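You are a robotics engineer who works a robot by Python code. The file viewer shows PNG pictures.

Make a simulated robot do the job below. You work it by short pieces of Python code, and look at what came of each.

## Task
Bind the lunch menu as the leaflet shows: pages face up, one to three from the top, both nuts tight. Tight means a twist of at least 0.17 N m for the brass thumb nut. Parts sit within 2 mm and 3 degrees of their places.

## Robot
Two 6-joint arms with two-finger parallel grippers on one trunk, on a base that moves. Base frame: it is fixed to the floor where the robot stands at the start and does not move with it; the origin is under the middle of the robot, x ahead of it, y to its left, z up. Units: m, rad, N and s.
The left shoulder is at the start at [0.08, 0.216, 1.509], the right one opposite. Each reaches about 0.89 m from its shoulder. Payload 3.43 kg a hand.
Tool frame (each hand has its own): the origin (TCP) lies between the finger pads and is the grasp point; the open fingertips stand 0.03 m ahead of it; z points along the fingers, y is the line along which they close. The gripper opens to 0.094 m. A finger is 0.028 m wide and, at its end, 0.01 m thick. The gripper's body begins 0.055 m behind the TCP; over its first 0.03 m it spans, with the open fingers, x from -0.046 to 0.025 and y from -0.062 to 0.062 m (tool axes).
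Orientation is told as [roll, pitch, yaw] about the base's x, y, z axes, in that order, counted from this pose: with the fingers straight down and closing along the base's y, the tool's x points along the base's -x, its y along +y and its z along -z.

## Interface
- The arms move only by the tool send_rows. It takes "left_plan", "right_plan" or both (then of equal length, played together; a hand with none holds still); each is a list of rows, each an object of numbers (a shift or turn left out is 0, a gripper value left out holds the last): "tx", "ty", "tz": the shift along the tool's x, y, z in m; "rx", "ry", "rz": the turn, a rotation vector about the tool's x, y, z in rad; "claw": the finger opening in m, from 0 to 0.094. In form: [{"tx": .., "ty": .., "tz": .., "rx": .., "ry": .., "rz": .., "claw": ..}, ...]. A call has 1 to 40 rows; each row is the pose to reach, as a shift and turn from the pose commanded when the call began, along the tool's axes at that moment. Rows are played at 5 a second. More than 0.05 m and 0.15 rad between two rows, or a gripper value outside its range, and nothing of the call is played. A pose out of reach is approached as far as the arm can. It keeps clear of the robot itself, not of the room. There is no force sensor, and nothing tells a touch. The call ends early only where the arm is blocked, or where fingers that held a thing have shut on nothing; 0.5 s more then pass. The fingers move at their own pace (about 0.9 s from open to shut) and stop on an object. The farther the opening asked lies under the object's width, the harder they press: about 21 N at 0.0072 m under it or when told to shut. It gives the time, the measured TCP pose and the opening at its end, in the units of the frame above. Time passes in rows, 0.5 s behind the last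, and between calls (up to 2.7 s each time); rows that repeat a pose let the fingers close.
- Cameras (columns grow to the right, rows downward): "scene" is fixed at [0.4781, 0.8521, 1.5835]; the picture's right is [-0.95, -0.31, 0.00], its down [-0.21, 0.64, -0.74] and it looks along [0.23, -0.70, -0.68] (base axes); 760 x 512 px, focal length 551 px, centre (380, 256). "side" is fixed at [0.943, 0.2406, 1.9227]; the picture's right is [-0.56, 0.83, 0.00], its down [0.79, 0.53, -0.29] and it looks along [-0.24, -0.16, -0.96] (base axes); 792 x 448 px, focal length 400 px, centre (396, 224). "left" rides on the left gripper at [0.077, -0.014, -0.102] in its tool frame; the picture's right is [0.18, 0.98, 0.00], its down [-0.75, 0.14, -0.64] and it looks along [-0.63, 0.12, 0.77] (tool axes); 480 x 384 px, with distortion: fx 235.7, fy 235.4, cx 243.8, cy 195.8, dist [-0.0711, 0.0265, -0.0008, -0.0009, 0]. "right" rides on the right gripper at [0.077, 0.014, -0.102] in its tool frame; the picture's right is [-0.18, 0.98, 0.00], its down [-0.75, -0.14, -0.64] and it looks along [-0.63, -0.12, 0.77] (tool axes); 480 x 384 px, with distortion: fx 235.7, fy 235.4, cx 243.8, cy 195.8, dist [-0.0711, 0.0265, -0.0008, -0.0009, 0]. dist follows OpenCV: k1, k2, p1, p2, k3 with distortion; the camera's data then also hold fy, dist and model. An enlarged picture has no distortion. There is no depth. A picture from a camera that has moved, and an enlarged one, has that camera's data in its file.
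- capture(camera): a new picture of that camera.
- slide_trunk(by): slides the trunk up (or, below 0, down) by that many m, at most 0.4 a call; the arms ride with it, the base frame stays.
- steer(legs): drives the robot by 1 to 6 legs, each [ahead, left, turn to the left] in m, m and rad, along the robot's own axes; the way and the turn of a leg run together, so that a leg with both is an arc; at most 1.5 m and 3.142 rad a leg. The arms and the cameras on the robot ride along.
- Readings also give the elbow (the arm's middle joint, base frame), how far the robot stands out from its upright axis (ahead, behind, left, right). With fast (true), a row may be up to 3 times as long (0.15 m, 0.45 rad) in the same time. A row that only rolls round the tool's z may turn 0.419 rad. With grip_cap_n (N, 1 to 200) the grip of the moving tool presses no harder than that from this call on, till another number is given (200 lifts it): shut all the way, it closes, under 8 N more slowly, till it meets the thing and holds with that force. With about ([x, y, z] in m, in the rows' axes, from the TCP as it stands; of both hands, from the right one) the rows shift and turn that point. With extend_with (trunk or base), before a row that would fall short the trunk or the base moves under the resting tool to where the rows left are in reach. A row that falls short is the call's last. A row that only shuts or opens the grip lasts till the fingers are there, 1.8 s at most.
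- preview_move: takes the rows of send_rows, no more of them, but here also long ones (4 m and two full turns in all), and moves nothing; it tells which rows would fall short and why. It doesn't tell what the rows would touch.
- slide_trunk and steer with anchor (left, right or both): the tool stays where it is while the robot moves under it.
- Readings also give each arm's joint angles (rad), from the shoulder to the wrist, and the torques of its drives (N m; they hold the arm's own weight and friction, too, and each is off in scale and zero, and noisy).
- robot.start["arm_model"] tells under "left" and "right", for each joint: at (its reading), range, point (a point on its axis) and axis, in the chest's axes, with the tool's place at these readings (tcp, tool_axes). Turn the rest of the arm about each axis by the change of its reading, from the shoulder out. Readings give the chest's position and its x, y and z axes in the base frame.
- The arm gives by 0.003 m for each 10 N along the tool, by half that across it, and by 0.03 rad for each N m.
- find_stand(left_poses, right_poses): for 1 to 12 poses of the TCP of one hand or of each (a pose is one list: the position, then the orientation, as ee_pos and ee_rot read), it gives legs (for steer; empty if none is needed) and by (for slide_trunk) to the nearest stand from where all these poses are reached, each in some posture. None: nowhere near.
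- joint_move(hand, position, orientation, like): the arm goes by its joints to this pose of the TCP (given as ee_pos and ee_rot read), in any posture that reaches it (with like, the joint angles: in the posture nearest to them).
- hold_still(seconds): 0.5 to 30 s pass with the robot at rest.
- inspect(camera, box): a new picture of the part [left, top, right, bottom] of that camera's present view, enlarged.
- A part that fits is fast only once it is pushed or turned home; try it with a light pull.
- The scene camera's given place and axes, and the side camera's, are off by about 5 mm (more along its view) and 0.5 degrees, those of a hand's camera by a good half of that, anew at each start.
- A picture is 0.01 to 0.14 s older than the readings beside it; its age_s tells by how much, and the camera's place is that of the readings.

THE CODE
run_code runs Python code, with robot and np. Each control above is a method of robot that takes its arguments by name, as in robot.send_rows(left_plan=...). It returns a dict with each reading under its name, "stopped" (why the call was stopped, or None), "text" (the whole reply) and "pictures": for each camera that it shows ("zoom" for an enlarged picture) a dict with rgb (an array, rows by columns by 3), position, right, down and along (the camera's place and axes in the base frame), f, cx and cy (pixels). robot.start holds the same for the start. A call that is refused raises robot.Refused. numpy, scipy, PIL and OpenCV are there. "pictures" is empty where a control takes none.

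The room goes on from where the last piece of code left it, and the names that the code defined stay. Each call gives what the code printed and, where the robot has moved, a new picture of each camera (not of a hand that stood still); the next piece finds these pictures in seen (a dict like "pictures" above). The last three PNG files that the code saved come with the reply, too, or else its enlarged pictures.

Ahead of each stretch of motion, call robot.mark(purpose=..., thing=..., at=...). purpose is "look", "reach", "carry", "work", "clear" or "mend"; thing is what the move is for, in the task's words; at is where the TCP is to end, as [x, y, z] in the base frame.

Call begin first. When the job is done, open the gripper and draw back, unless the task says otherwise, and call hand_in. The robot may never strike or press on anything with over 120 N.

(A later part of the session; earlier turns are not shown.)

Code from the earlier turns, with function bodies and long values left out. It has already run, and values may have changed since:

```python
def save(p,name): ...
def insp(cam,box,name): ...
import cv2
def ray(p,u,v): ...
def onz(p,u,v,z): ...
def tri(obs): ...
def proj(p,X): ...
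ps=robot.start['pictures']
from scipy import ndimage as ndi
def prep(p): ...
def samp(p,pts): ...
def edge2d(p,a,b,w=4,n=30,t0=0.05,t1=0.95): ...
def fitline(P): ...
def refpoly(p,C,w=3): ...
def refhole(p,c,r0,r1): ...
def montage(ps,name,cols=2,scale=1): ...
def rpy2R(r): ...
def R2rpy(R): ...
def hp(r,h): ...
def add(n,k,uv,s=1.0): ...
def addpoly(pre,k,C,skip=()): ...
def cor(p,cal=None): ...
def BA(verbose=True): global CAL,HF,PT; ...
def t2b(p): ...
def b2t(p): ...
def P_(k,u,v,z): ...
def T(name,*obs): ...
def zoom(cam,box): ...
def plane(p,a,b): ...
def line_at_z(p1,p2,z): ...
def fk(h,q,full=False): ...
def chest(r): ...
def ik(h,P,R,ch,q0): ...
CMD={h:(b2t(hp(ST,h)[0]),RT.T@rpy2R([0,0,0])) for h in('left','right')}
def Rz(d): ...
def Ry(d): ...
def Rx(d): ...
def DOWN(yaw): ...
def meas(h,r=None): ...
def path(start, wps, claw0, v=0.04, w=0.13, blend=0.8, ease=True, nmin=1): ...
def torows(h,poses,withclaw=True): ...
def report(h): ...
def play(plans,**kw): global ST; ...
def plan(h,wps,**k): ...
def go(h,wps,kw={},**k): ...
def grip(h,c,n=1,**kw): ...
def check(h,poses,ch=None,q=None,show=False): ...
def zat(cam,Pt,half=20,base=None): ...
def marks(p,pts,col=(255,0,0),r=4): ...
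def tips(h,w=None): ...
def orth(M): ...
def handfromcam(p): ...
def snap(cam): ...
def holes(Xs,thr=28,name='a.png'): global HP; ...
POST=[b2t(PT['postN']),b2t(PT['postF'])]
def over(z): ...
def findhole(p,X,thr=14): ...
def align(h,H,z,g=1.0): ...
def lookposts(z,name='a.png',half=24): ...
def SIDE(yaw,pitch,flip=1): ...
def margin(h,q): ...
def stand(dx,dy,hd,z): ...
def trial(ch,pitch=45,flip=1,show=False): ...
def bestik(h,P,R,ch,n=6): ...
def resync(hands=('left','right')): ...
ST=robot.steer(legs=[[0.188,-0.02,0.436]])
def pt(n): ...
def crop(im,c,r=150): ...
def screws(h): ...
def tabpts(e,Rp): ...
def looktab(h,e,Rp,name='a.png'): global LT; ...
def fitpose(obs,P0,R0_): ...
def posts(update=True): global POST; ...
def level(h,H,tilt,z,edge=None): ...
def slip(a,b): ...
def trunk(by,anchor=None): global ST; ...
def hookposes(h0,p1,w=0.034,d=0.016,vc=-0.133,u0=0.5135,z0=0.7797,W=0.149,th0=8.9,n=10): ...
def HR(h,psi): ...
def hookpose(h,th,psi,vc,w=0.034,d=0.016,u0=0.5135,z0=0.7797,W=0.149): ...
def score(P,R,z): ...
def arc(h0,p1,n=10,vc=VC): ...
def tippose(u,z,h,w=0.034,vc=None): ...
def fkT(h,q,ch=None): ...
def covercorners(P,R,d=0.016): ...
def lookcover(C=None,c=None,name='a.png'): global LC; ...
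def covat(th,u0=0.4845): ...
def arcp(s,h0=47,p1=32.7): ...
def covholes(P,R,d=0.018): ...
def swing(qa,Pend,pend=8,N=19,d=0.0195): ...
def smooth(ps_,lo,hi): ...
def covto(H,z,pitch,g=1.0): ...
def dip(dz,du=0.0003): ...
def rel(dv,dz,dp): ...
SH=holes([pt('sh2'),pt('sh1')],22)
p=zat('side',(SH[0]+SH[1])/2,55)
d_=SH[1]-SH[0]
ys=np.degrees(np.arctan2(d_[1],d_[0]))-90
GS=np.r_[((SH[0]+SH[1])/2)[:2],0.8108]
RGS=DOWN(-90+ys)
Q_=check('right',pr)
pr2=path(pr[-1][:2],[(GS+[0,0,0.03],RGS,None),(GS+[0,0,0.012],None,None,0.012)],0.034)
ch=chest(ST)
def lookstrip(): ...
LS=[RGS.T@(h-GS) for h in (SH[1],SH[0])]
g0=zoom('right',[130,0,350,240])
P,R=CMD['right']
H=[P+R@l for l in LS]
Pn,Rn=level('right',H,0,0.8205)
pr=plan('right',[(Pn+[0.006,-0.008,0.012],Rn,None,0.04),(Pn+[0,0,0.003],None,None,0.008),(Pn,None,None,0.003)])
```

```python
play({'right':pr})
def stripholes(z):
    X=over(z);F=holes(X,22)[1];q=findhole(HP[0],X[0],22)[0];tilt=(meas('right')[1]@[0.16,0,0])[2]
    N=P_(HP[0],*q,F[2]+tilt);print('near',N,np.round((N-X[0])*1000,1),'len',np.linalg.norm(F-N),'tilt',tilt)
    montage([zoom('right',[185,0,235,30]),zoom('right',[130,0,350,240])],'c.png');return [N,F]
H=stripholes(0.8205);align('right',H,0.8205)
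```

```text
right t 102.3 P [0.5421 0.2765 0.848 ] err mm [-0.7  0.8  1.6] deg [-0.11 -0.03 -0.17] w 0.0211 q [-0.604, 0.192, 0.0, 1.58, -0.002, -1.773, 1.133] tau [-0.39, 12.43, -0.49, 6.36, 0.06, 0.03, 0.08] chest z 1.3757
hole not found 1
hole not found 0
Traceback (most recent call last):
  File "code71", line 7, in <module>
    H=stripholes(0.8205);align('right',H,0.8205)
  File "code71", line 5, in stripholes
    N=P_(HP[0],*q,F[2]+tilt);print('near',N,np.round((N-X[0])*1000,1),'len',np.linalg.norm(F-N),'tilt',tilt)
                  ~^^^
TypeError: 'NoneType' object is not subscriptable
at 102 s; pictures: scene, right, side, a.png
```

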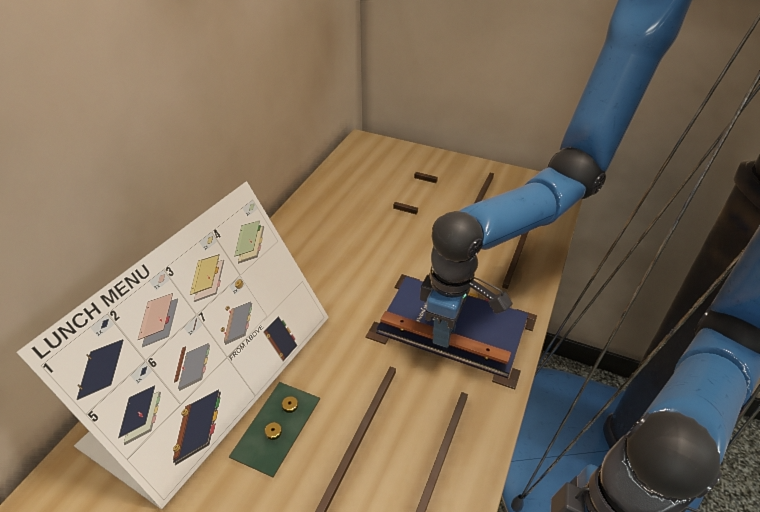

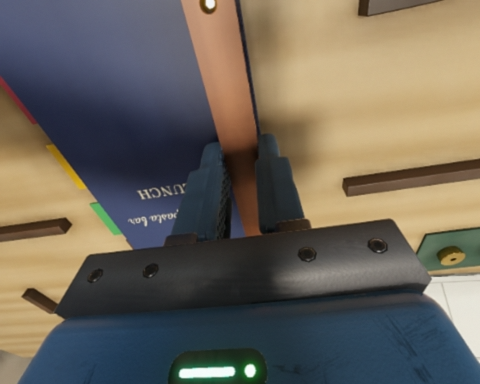

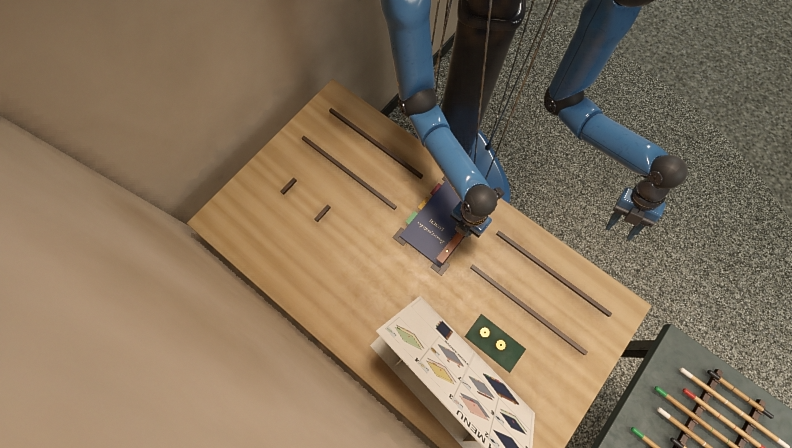

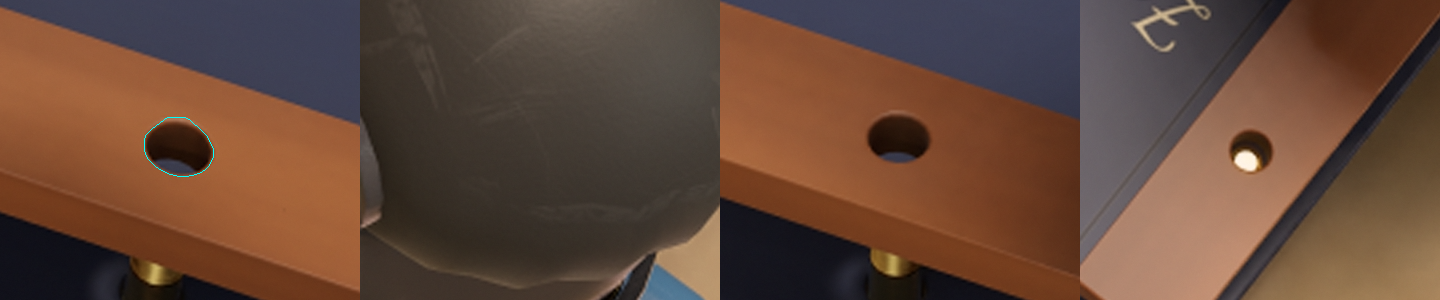

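```python
qN,eN=refhole(HP[0],(200+179,106+148),23,40);qF,eF=refhole(HP[2],(200+898.5-720,106+137),22,38);qS,eS=refhole(HP[3],(216+1251-1080,74+151),18,27);print(qN,eN,qF,eF,qS,eS)
F=T('far',(HP[2],*qF),(HP[3],*qS));N=P_(HP[0],*qN,F[2]);H=[N,F];print([np.round((h-p)*1000,2) for h,p in zip(H,POST)])
montage([zoom('right',[185,0,235,30]),zoom('right',[130,0,350,240])],'c.png')
```

```text
[378.7444 254.3551] (51.28282165527344, 66.79297637939453) [378.6562 244.9599] (47.914154052734375, 61.89374923706055) [387.6088 224.6428] (39.85060119628906, 43.21006774902344)
far [0.6232 0.2757 0.8216] [0.1 0.1]
[array([ 0.37,  0.27, 10.2 ]), array([ 0.44, -0.04, 10.28])]
at 102 s; pictures: c.png
```

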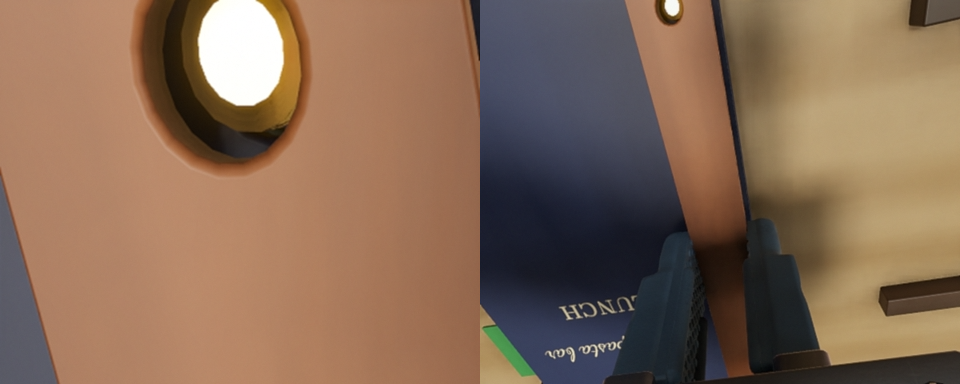

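```python
P,R=CMD['right'];P=P+[-0.0003,0,0];t0=ST['right_joint torques'][1];s0=snap('right')
play({'right':[(P-[0,0,d],R,None) for d in(.002,.004,.006,.008,.010)]})
lookposts(0.8116);print(ST['right_joint torques'][1]-t0)
montage([s0,snap('right')],'c.png')
```

```text
right t 103.6 P [0.5427 0.2766 0.8384] err mm [0.2 0.9 2. ] deg [-0.11  0.08 -0.05] w 0.0211 q [-0.604, 0.192, 0.0, 1.548, -0.002, -1.744, 1.133] tau [-0.29, 12.25, -0.2, 6.82, 0.08, 0.0, -0.01] chest z 1.3757
-0.17999999999999972
at 104 s; pictures: scene, right, side, a.png, c.png
```

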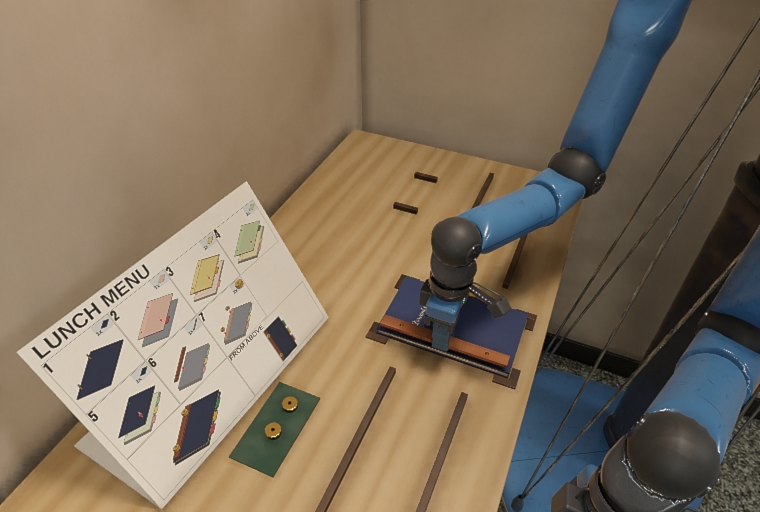

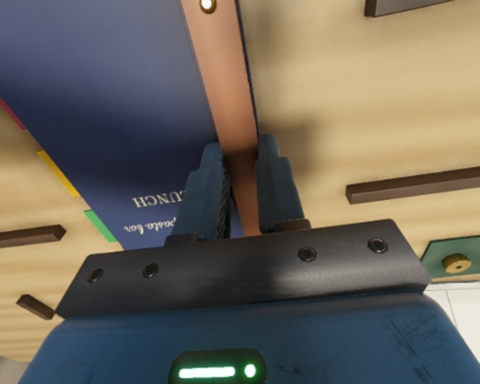

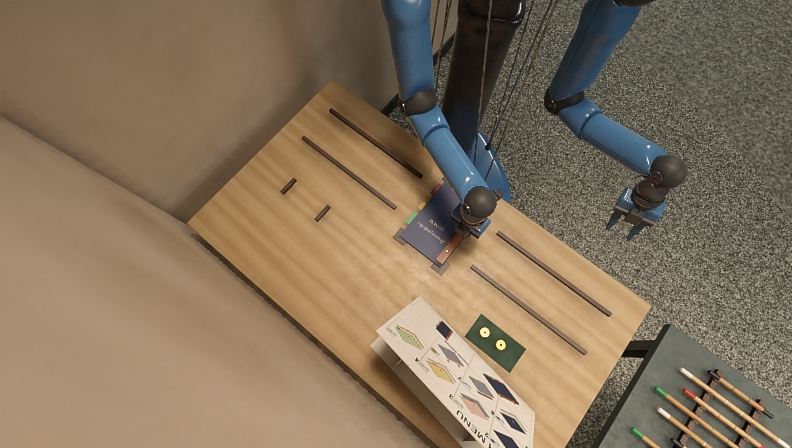

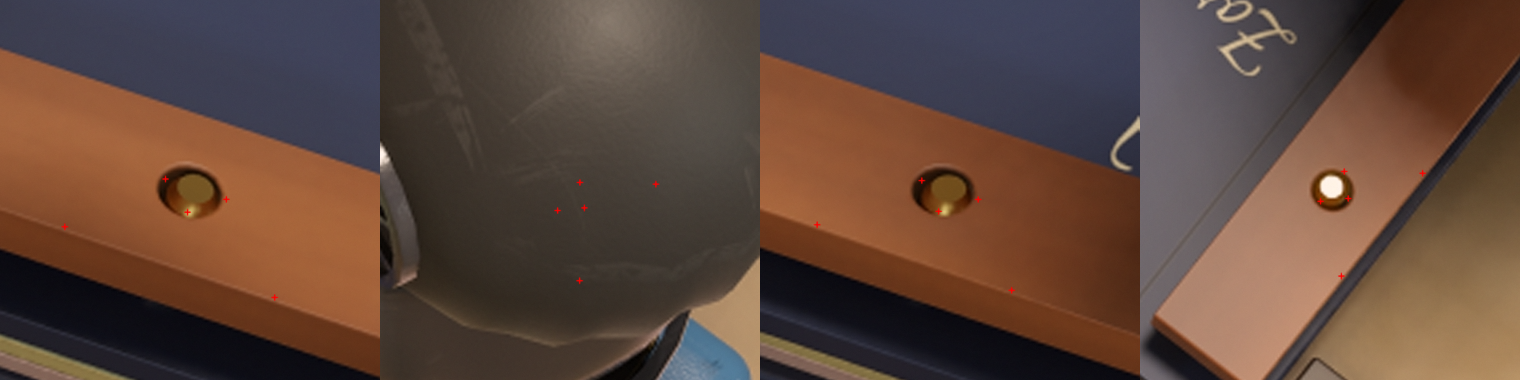

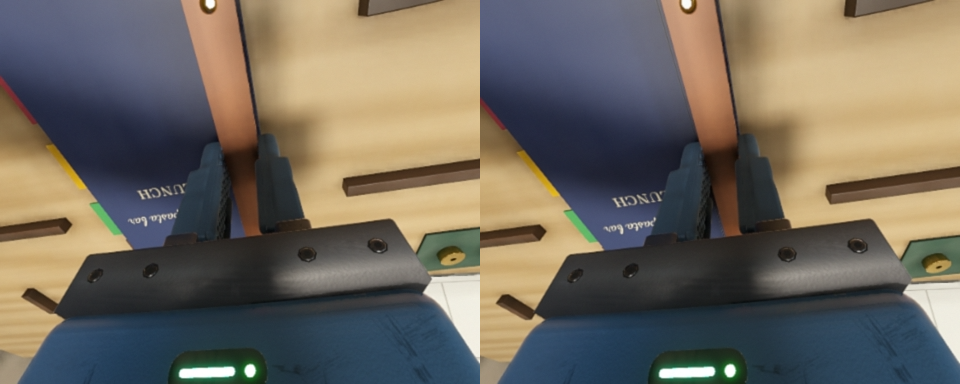

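```python
P,R=CMD['right'];P=P+[-0.0003,0,-0.0130]
go('right',[(P,None,None,0.005)]);lookposts(0.7996,'b.png')
robot.mark(purpose='clear',thing='binding strip',at=list(t2b([0.57,0.20,0.872])))
pr=[(P,R,0.034)]+path((P,R),[(P+[0,0,0.03],None,None,0.02),([0.57,0.20,0.872],None,None)],0.034);check('right',pr)
play({'right':pr})
posts();lookposts(0.7996,'b.png')
a=zat('scene',(pt('nA')+pt('nB'))/2,40);b=zat('side',(pt('nA')+pt('nB'))/2,28)
ring=[pt(n)+[0.013*np.cos(t),0.013*np.sin(t),dz] for n in('nA','nB') for t in np.arange(4)*np.pi/2 for dz in(0,-0.012)]+[pt('nA'),pt('nB')]
montage([marks(a,ring),marks(b,ring)],'c.png');print(pt('nA'),pt('nB'))
```

```text
right t 104.9 P [0.542  0.2768 0.8295] err mm [-0.2  1.1  6.1] deg [-0.11 -0.03 -0.17] w 0.0211 q [-0.604, 0.192, 0.0, 1.518, -0.002, -1.712, 1.134] tau [-0.63, 9.16, -0.38, 3.5, 0.17, 0.52, 0.08] chest z 1.3756
7 rows; max err mm 0.0 qmin [-0.6   0.06  0.    1.5  -0.   -1.88  0.97] qmax [-0.45  0.19  0.    1.82  0.   -1.69  1.13]
right t 107.2 P [0.5701 0.2001 0.8723] err mm [0.1 0.1 0.3] deg [-0.06  0.08 -0.05] w 0.0338 q [-0.45, 0.056, 0.0, 1.829, -0.002, -1.885, 0.979] tau [-0.63, 9.84, -0.42, 6.19, -0.03, -0.15, 0.08] chest z 1.3753
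postN scene 0.98 [ 0.91 -1.06  0.  ]
postN side 0.98 [ 0.86 -0.97  0.  ]
postF scene 0.98 [ 0.96 -0.99  0.  ]
postF side 0.98 [ 0.99 -1.05  0.  ]
[0.7342 0.4906 0.7934] [0.7337 0.5429 0.7934]
at 107 s; pictures: scene, right, side, b.png, c.png
```

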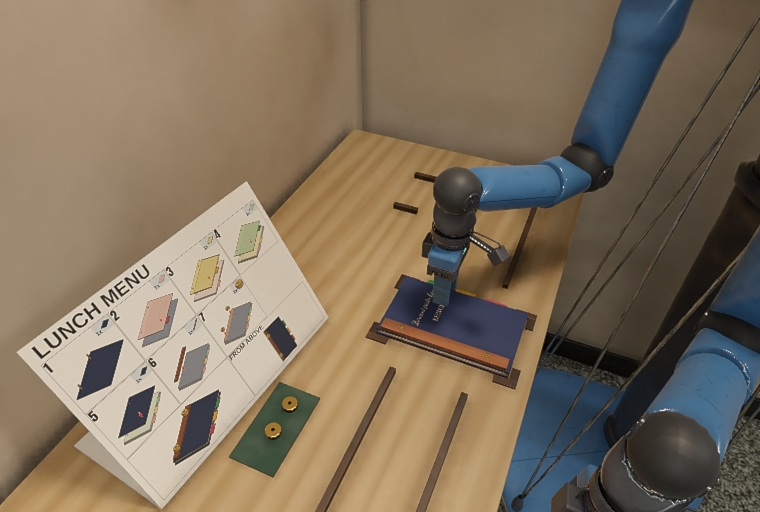

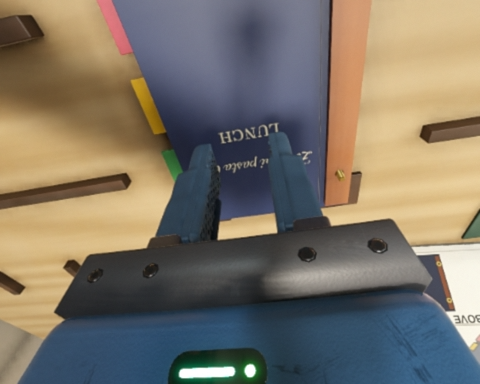

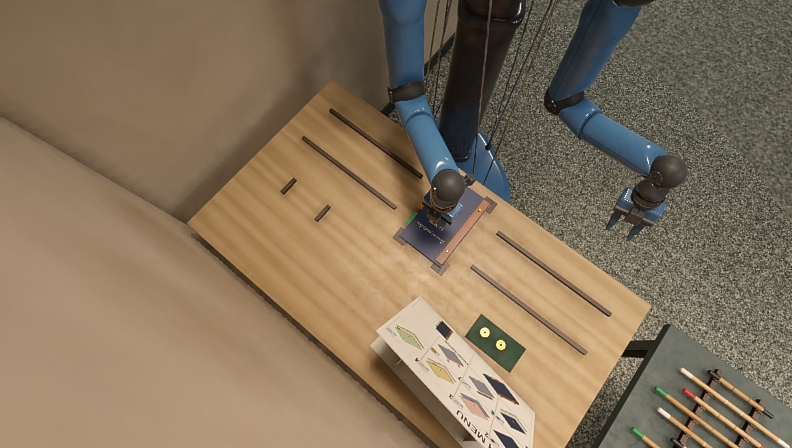

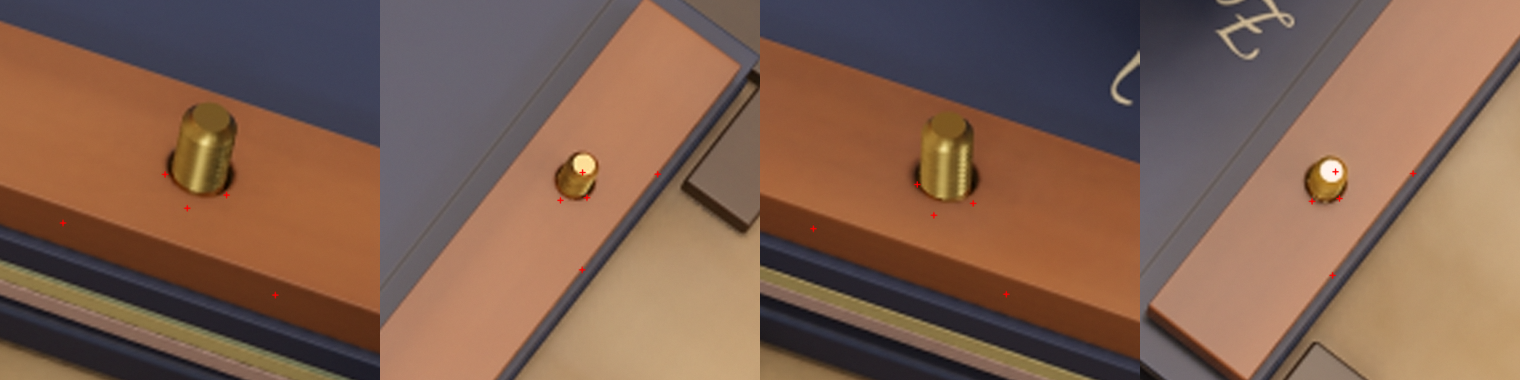

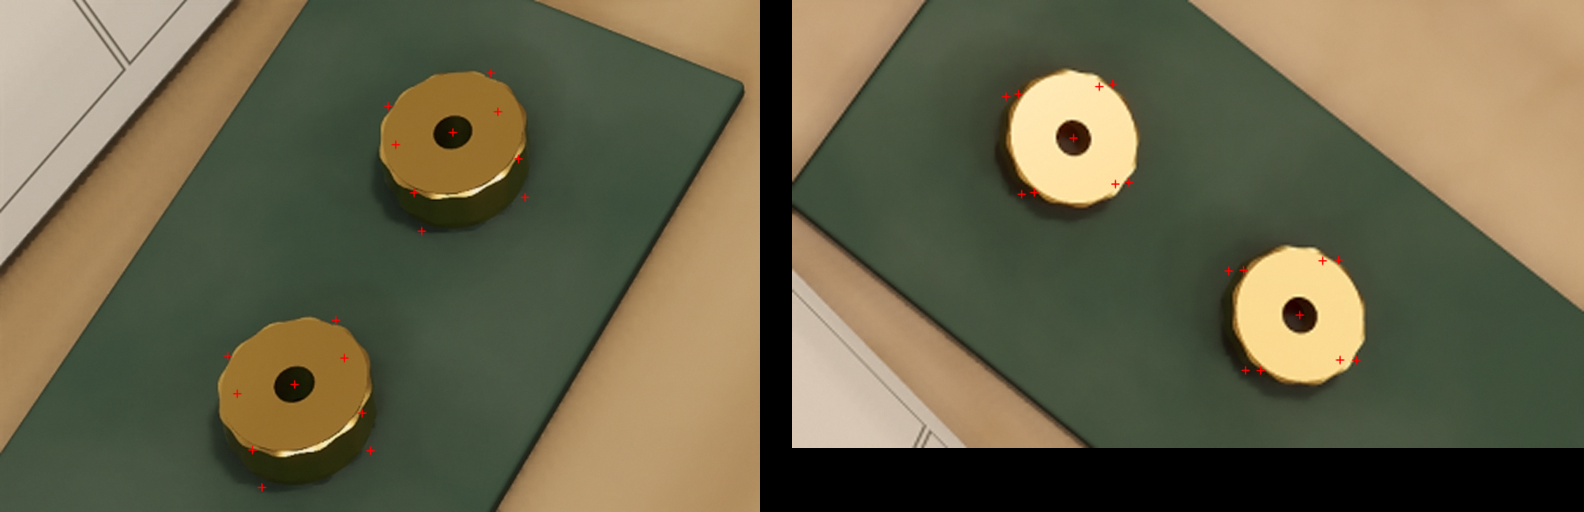

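```python
a=zat('scene',[0.43,0.288,0.792],22);b=zat('scene',[0.655,0.288,0.792],22);c=zat('side',[0.667,0.27,0.792],22);d=zat('side',[0.667,0.15,0.792],22)
montage([a,b,c,d],'a.png')
```

```text
at 107 s; pictures: a.png
```

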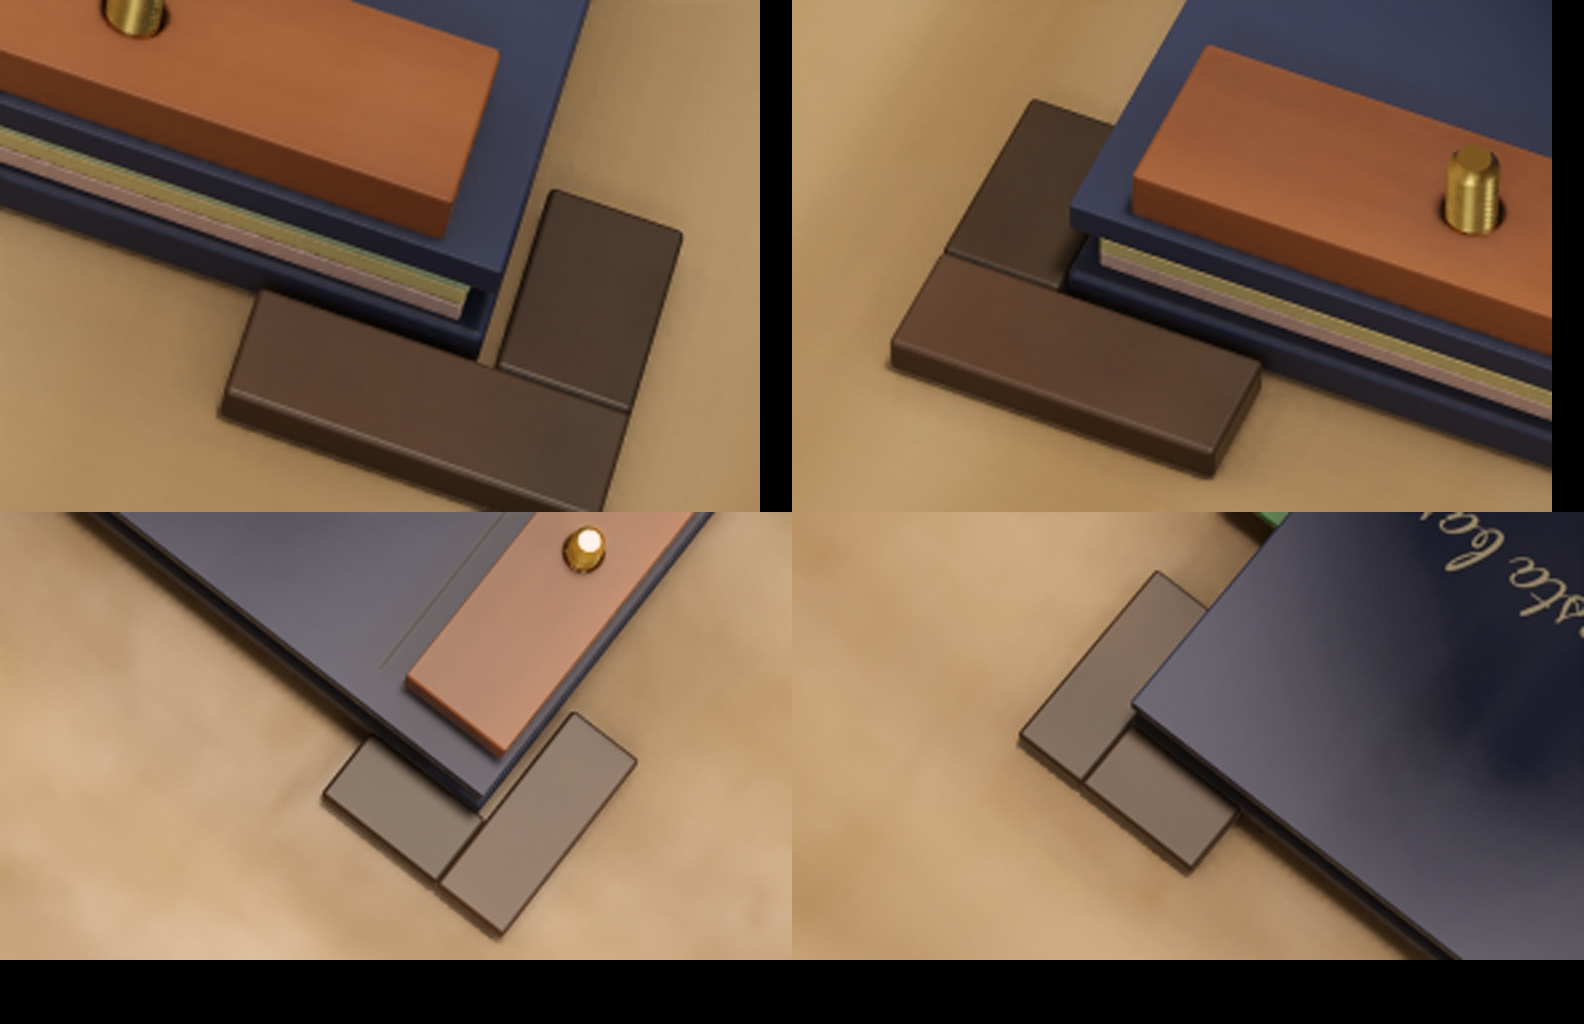

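```python
robot.mark(purpose='reach',thing='first brass thumb nut',at=list(t2b(np.r_[pt('nA')[:2],0.8155])))
ST=robot.steer(legs=[[0.0,0.0,-0.53]]);print(ST['stopped'],ST['robot x, y, heading'],ST['chest axes'],ST['chest position']);resync()
print(b2t(chest(ST)[0]),CMD['left'][0],CMD['right'][0]);print('leaf foot left',P_(ps['scene'],163,508,0.779))
GN=np.r_[pt('nA')[:2],0.8155]
pl=plan('left',[(GN+[-0.003,0,0.045],DOWN(75),0.040),(GN+[0,0,0.017],None,None,0.015)]);Q_=check('left',pl+[(GN,DOWN(75))])
for X in POST:
    check('left',path((GN,DOWN(75)),[(np.r_[X[:2],0.85],DOWN(160))],0,v=.1,w=.4),q=Q_[-1])
```

```text
None [0.1885, 0.0203, -0.096] [[0.9953, -0.0967, -0.0003], [0.0967, 0.9953, 0.0006], [0.0002, -0.0006, 1.0]] [0.1885, 0.0209, 1.3755]
[0.1856 0.0389 1.3755] [0.5677 0.463  0.9158] [ 0.5986 -0.0158  0.8732]
leaf foot left [0.818  0.7067 0.779 ]
19 rows; max err mm 0.0 qmin [ 0.47 -0.07  0.    0.99 -0.03 -1.73 -1.04] qmax [ 0.68  0.51  0.    2.07  0.14 -1.5   0.84]
6 rows; max err mm 0.0 qmin [ 0.11 -0.44  0.    1.17  0.   -1.79  0.98] qmax [ 0.46  0.41  0.    2.2   0.   -1.58  2.69]
6 rows; max err mm 0.0 qmin [ 0.06  0.01  0.    1.1   0.   -1.82  0.99] qmax [ 0.44  0.45  0.    1.81  0.   -1.55  2.73]
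at 109 s; pictures: scene, right, left, side
```

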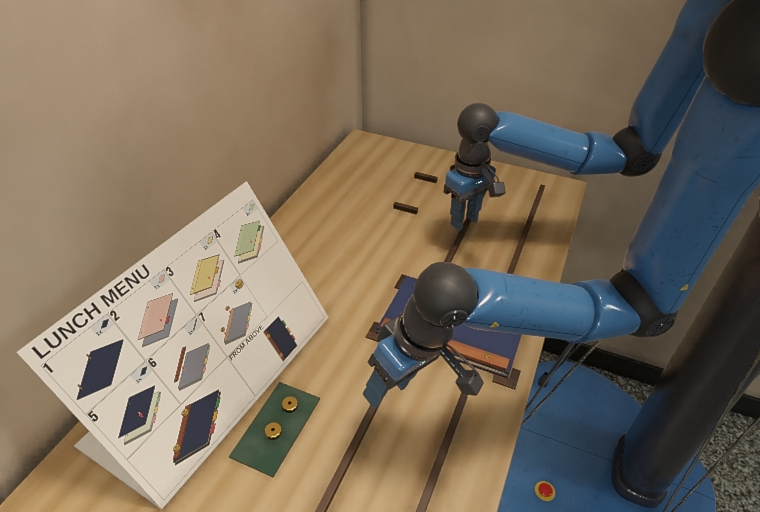

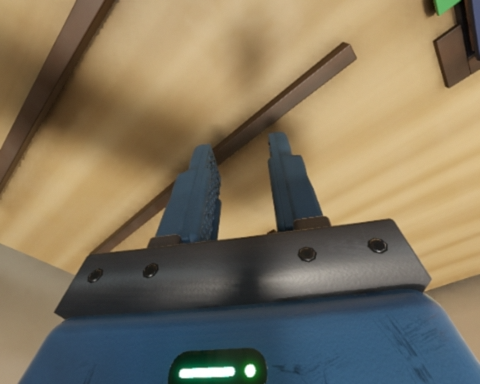

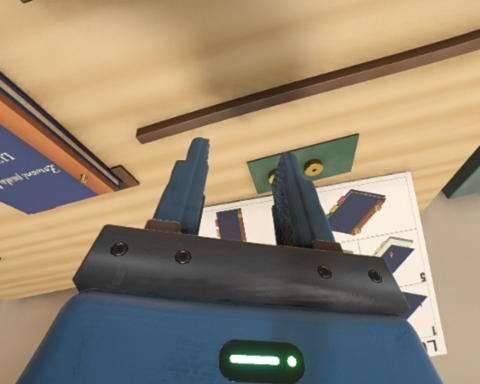

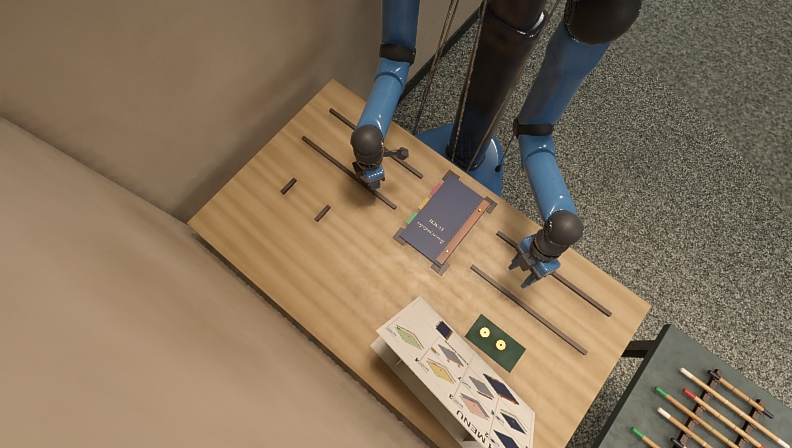

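```python
play({'left':pl})
def nutinhand(zt,name='a.png',show=True):
    # hole centre in the tool frame, on the plane tool z = zt
    p=zoom('left',[205,115,285,195]);hc=handfromcam(p);X=b2t(hc[0]+hc[1]@[0,0,zt]);c=proj(cor(p),t2b(X))
    f=cv2.GaussianBlur(p['rgb'].astype(np.float32),(0,0),1.2);yy,xx=np.mgrid[:f.shape[0],:f.shape[1]];sc=p['f']/((t2b(X)-p['position'])@p['along'])/1000;rr=np.hypot(xx-c[0],yy-c[1])/sc
    g=f[...,0];m=(g<0.62*np.median(g[(rr>5)&(rr<8)]))&(rr<7.5);lab,n=ndi.label(m);k=lab==(np.argmax(np.bincount(lab.ravel())[1:])+1)
    hull=cv2.convexHull(np.c_[xx[k],yy[k]].astype(np.int32));M=cv2.moments(hull);q=np.array([M['m10'],M['m01']])/M['m00']+.5
    o,d=ray(cor(p),*q);o=hc[1].T@(o-hc[0]);d=hc[1].T@d;L=o+d*(zt-o[2])/d[2];print('nut in hand mm',np.round(L*1000,2),'px',q)
    w=ST['left_gripper_width'];im=marks(p,[X]+[b2t(hc[0]+hc[1]@[sx*0.0136,sy*(w/2+.0006),0.03]) for sx in(1,-1) for sy in(1,-1)]);cv2.drawContours(im,[hull],-1,(0,255,255),1)
    if show: montage([im,marks(zat('scene',X,30),tips('left')+[meas('left')[0]+meas('left')[1]@[0,0,zt]])],name)
    return L
print(b2t(handfromcam(snap('left'))[0]))
L=nutinhand(meas('left')[0][2]-0.7934)
```

```text
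left t 113.0 P [0.7353 0.4921 0.8342] err mm [1.1 1.6 1.7] deg [0.18 0.25 0.17] w 0.0392 q [0.466, 0.511, 0.0, 1.054, -0.003, -1.567, 0.846] tau [0.45, 12.3, 0.56, 4.64, 0.03, -0.29, -0.06] chest z 1.3752
[0.7345 0.4917 0.8328]
nut in hand mm [-0.27  0.58 40.8 ] px [231.4965 196.7052]
at 113 s; pictures: scene, left, side, a.png
```

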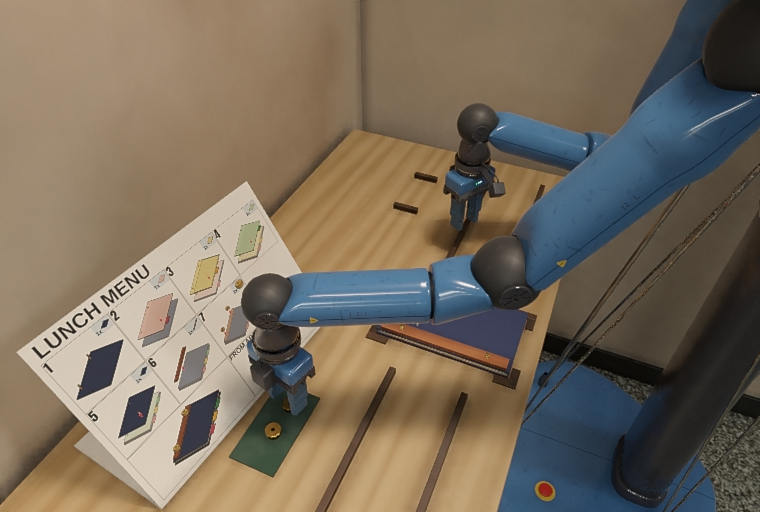

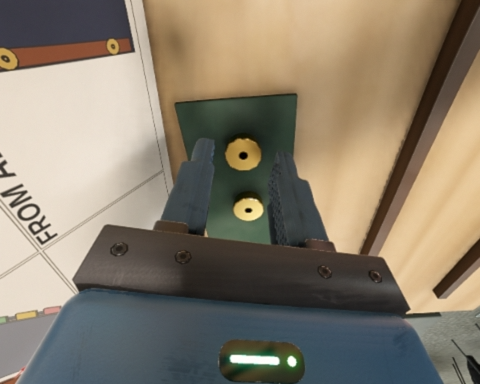

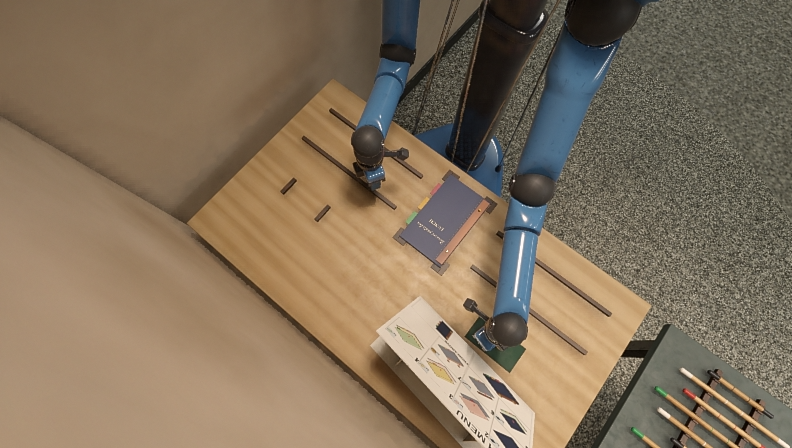

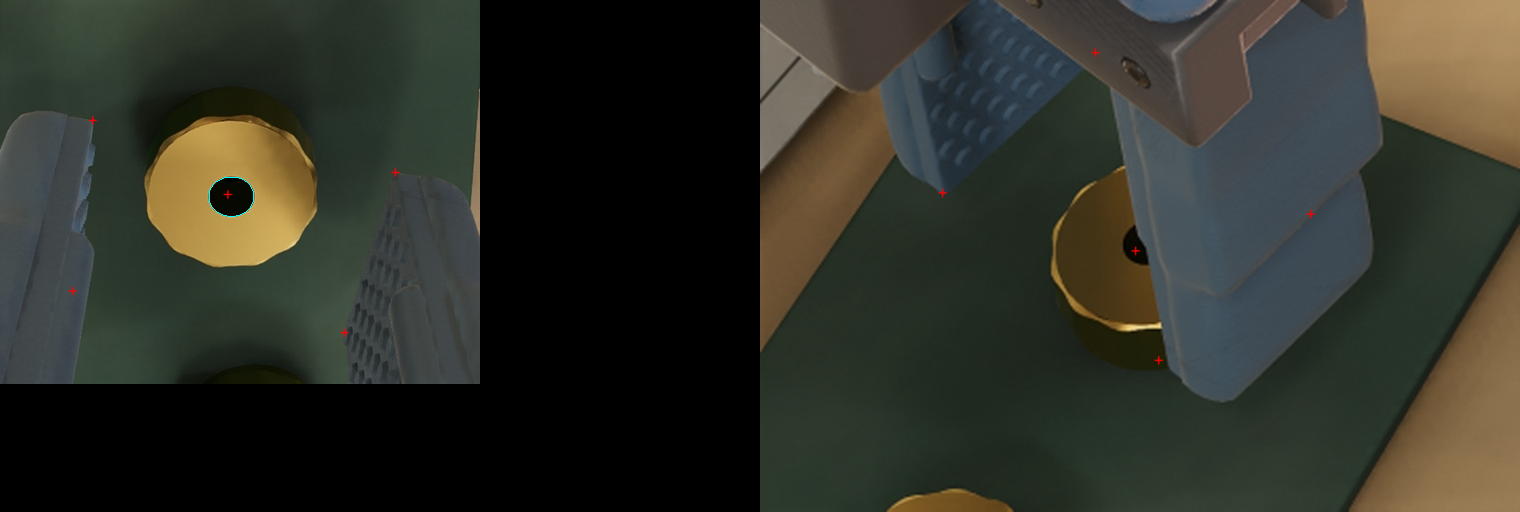

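```python
CMD['left']=(CMD['left'][0]+[0.0006,0.0008,0.0008],Rx(0.1)@Ry(0.15)@CMD['left'][1])
go('left',[(GN,DOWN(75),None,0.007)])
L=nutinhand(0.0225,'b.png')
if abs(L[0])<0.001:
    grip('left',0.0);L=nutinhand(0.0225)
```

```text
left t 114.4 P [0.7336 0.4909 0.8155] err mm [-0.6  0.3  0. ] deg [0.21 0.36 0.17] w 0.0392 q [0.464, 0.52, 0.0, 0.983, -0.003, -1.504, 0.846] tau [0.2, 12.6, 0.43, 4.49, 0.07, -0.31, 0.01] chest z 1.3752
nut in hand mm [-0.81  0.28 22.5 ] px [228.3102 269.4996]
left t 115.7 P [0.7351 0.4916 0.8156] err mm [0.9 1.1 0.1] deg [-0.26  0.13  0.11] w 0.0225 q [0.468, 0.52, 0.0, 0.981, 0.005, -1.504, 0.845] tau [0.03, 12.94, 0.51, 4.19, -0.01, -0.32, 0.03] chest z 1.3752
nut in hand mm [-0.84  0.35 22.5 ] px [228.818  269.7723]
at 116 s; pictures: scene, left, side, b.png, a.png
```

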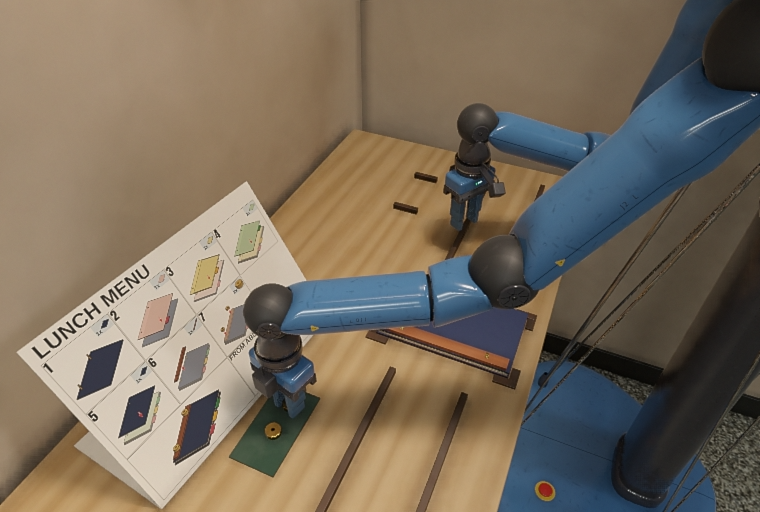

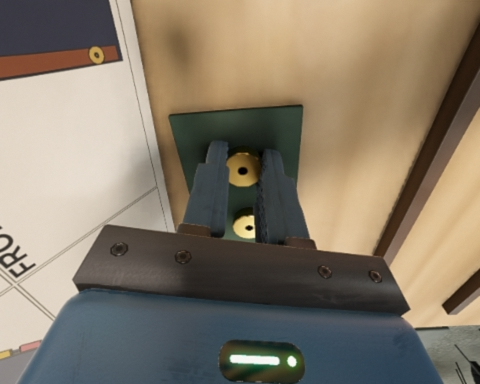

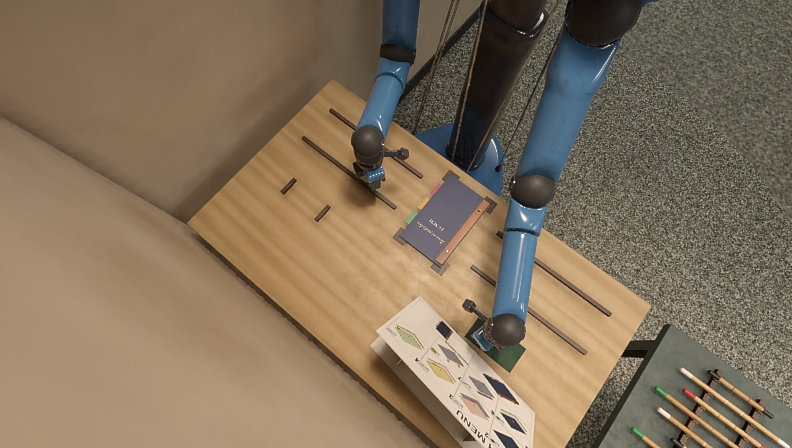

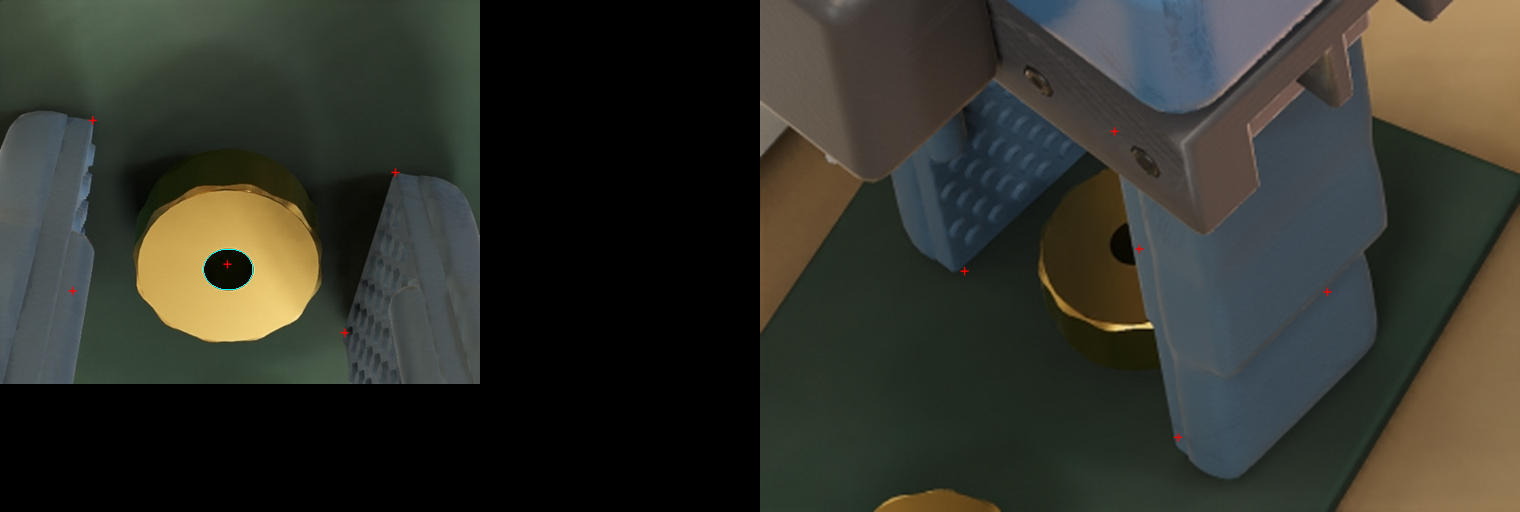

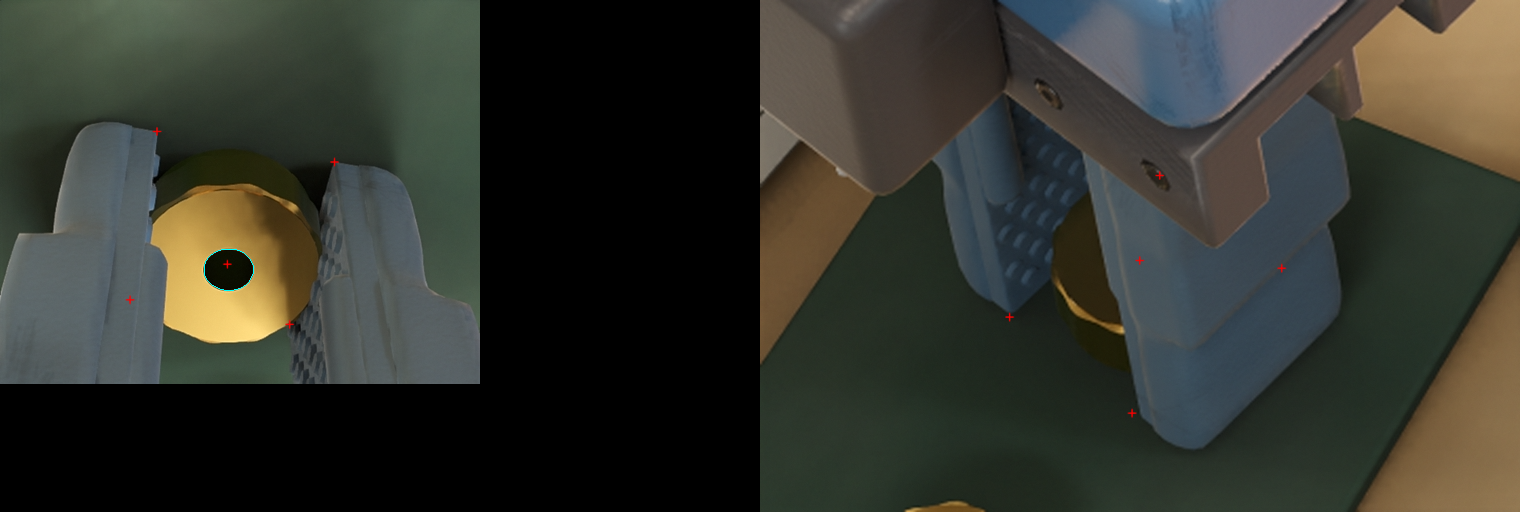

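```python
LM={}
LM['sFL']=T('sFL',(b,342,178),(c,504,238));LM['sFR']=T('sFR',(b,417,46),(c,408,166));LM['cTL']=T('cTL',(b,279,205),(c,482,286))
print(POST)
LN=np.array([-0.0004,0,0.0222])
robot.mark(purpose='carry',thing='first brass thumb nut',at=list(t2b(np.r_[POST[1][:2],0.842])))
R=DOWN(168);Pn=np.r_[POST[1][:2],0.8255]-R@LN;P=CMD['left'][0]
pl=plan('left',[(P+[-0.004,-0.004,0.03],DOWN(78),None,0.02),(Pn+[0.002,0.004,0.012],R,None,0.03),(Pn+[0,0,0.003],None,None,0.008),(Pn,None,None,0.003)]);check('left',pl)
play({'left':pl})
L=nutinhand(0.0222)
p=zoom('left',[140,20,340,200]);HPZ=p
montage([marks(p,list(LM.values())+[POST[1],np.r_[POST[1][:2],0.8015]])],'b.png',1,2);print(b2t(handfromcam(p)[0])-CMD['left'][0])
```

```text
sFL [0.6604 0.2864 0.802 ] [0.1 0.1]
sFR [0.6606 0.2651 0.8024] [0.3 0.3]
cTL [0.668  0.2881 0.7953] [0.2 0.2]
[array([0.463 , 0.2756, 0.8114]), array([0.6229, 0.2758, 0.8113])]
18 rows; max err mm 0.0 qmin [ 0.06  0.01  0.    1.02 -0.   -1.84  0.86] qmax [ 0.46  0.51  0.    1.81 -0.   -1.53  2.87]
left t 119.6 P [0.6232 0.2743 0.8472] err mm [-0.1 -1.4 -0.5] deg [ 0.    0.   -0.12] w 0.0225 q [0.056, 0.014, 0.0, 1.798, 0.0, -1.812, 2.873] tau [0.11, 6.78, 0.37, 4.46, -0.03, -0.09, 0.0] chest z 1.3752
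Traceback (most recent call last):
  File "code79", line 10, in <module>
    L=nutinhand(0.0222)
  File "code77", line 7, in nutinhand
    g=f[...,0];m=(g<0.62*np.median(g[(rr>5)&(rr<8)]))&(rr<7.5);lab,n=ndi.label(m);k=lab==(np.argmax(np.bincount(lab.ravel())[1:])+1)
                                                                                          ~~~~~~~~~^^^^^^^^^^^^^^^^^^^^^^^^^^^^^^
ValueError: attempt to get argmax of an empty sequence
at 120 s; pictures: scene, left, side, 426_zoom.png
```

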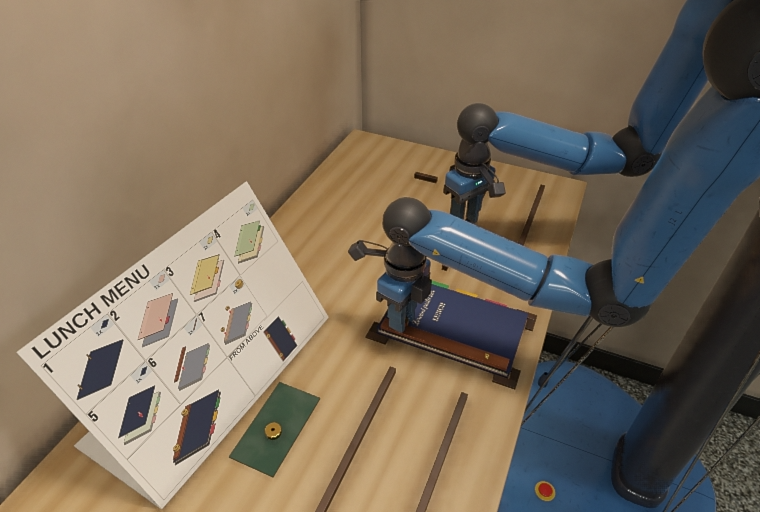

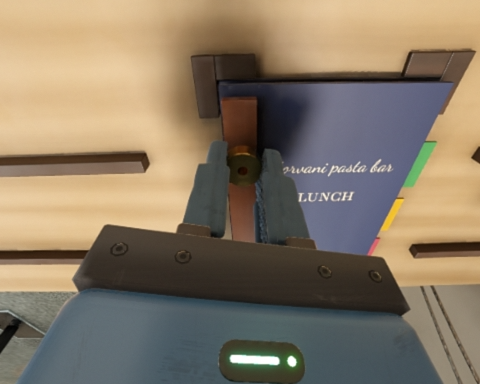

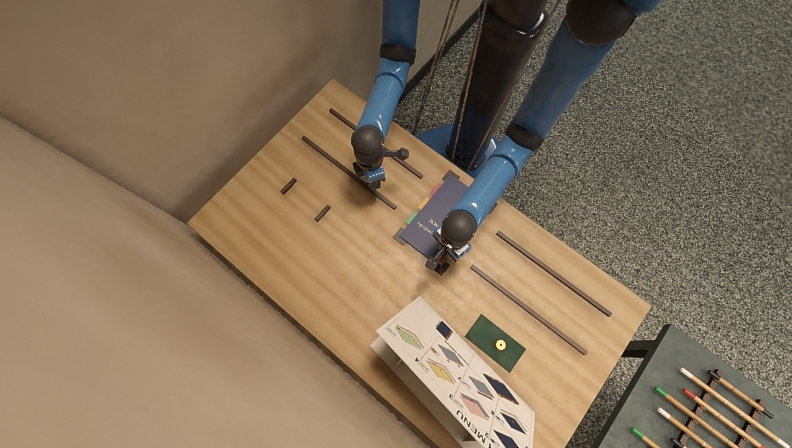

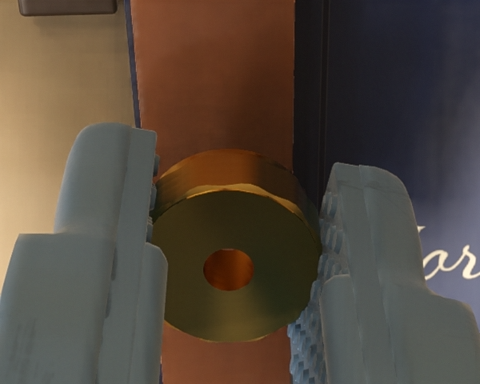

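```python
HZ=zoom('left',[195,65,285,135]);SZ=zat('scene',np.r_[POST[1][:2],0.83],30)
montage([marks(HZ,list(LM.values()))],'b.png',1,2);print(b2t(handfromcam(HZ)[0])-CMD['left'][0],[proj(cor(HZ),t2b(x))*2 for x in LM.values()])
def nutring(c,zs,r=0.0118,n=12): return [np.r_[c[0]+r*np.cos(t),c[1]+r*np.sin(t),z] for z in zs for t in np.arange(n)*2*np.pi/n]
P,R=CMD['left'];tc=[P+R@[sx*0.0136,sy*(0.0225/2+.0006),0.03] for sx in(1,-1) for sy in(1,-1)]
montage([marks(SZ,tc+nutring(POST[1],[0.8255]),r=2)],'a.png',1,2)
```

```text
[-0.0013 -0.0002 -0.0003] [array([300.3502, 357.3782]), array([669.1644, 347.831 ]), array([268.1294, 186.4692])]
at 120 s; pictures: b.png, a.png
```

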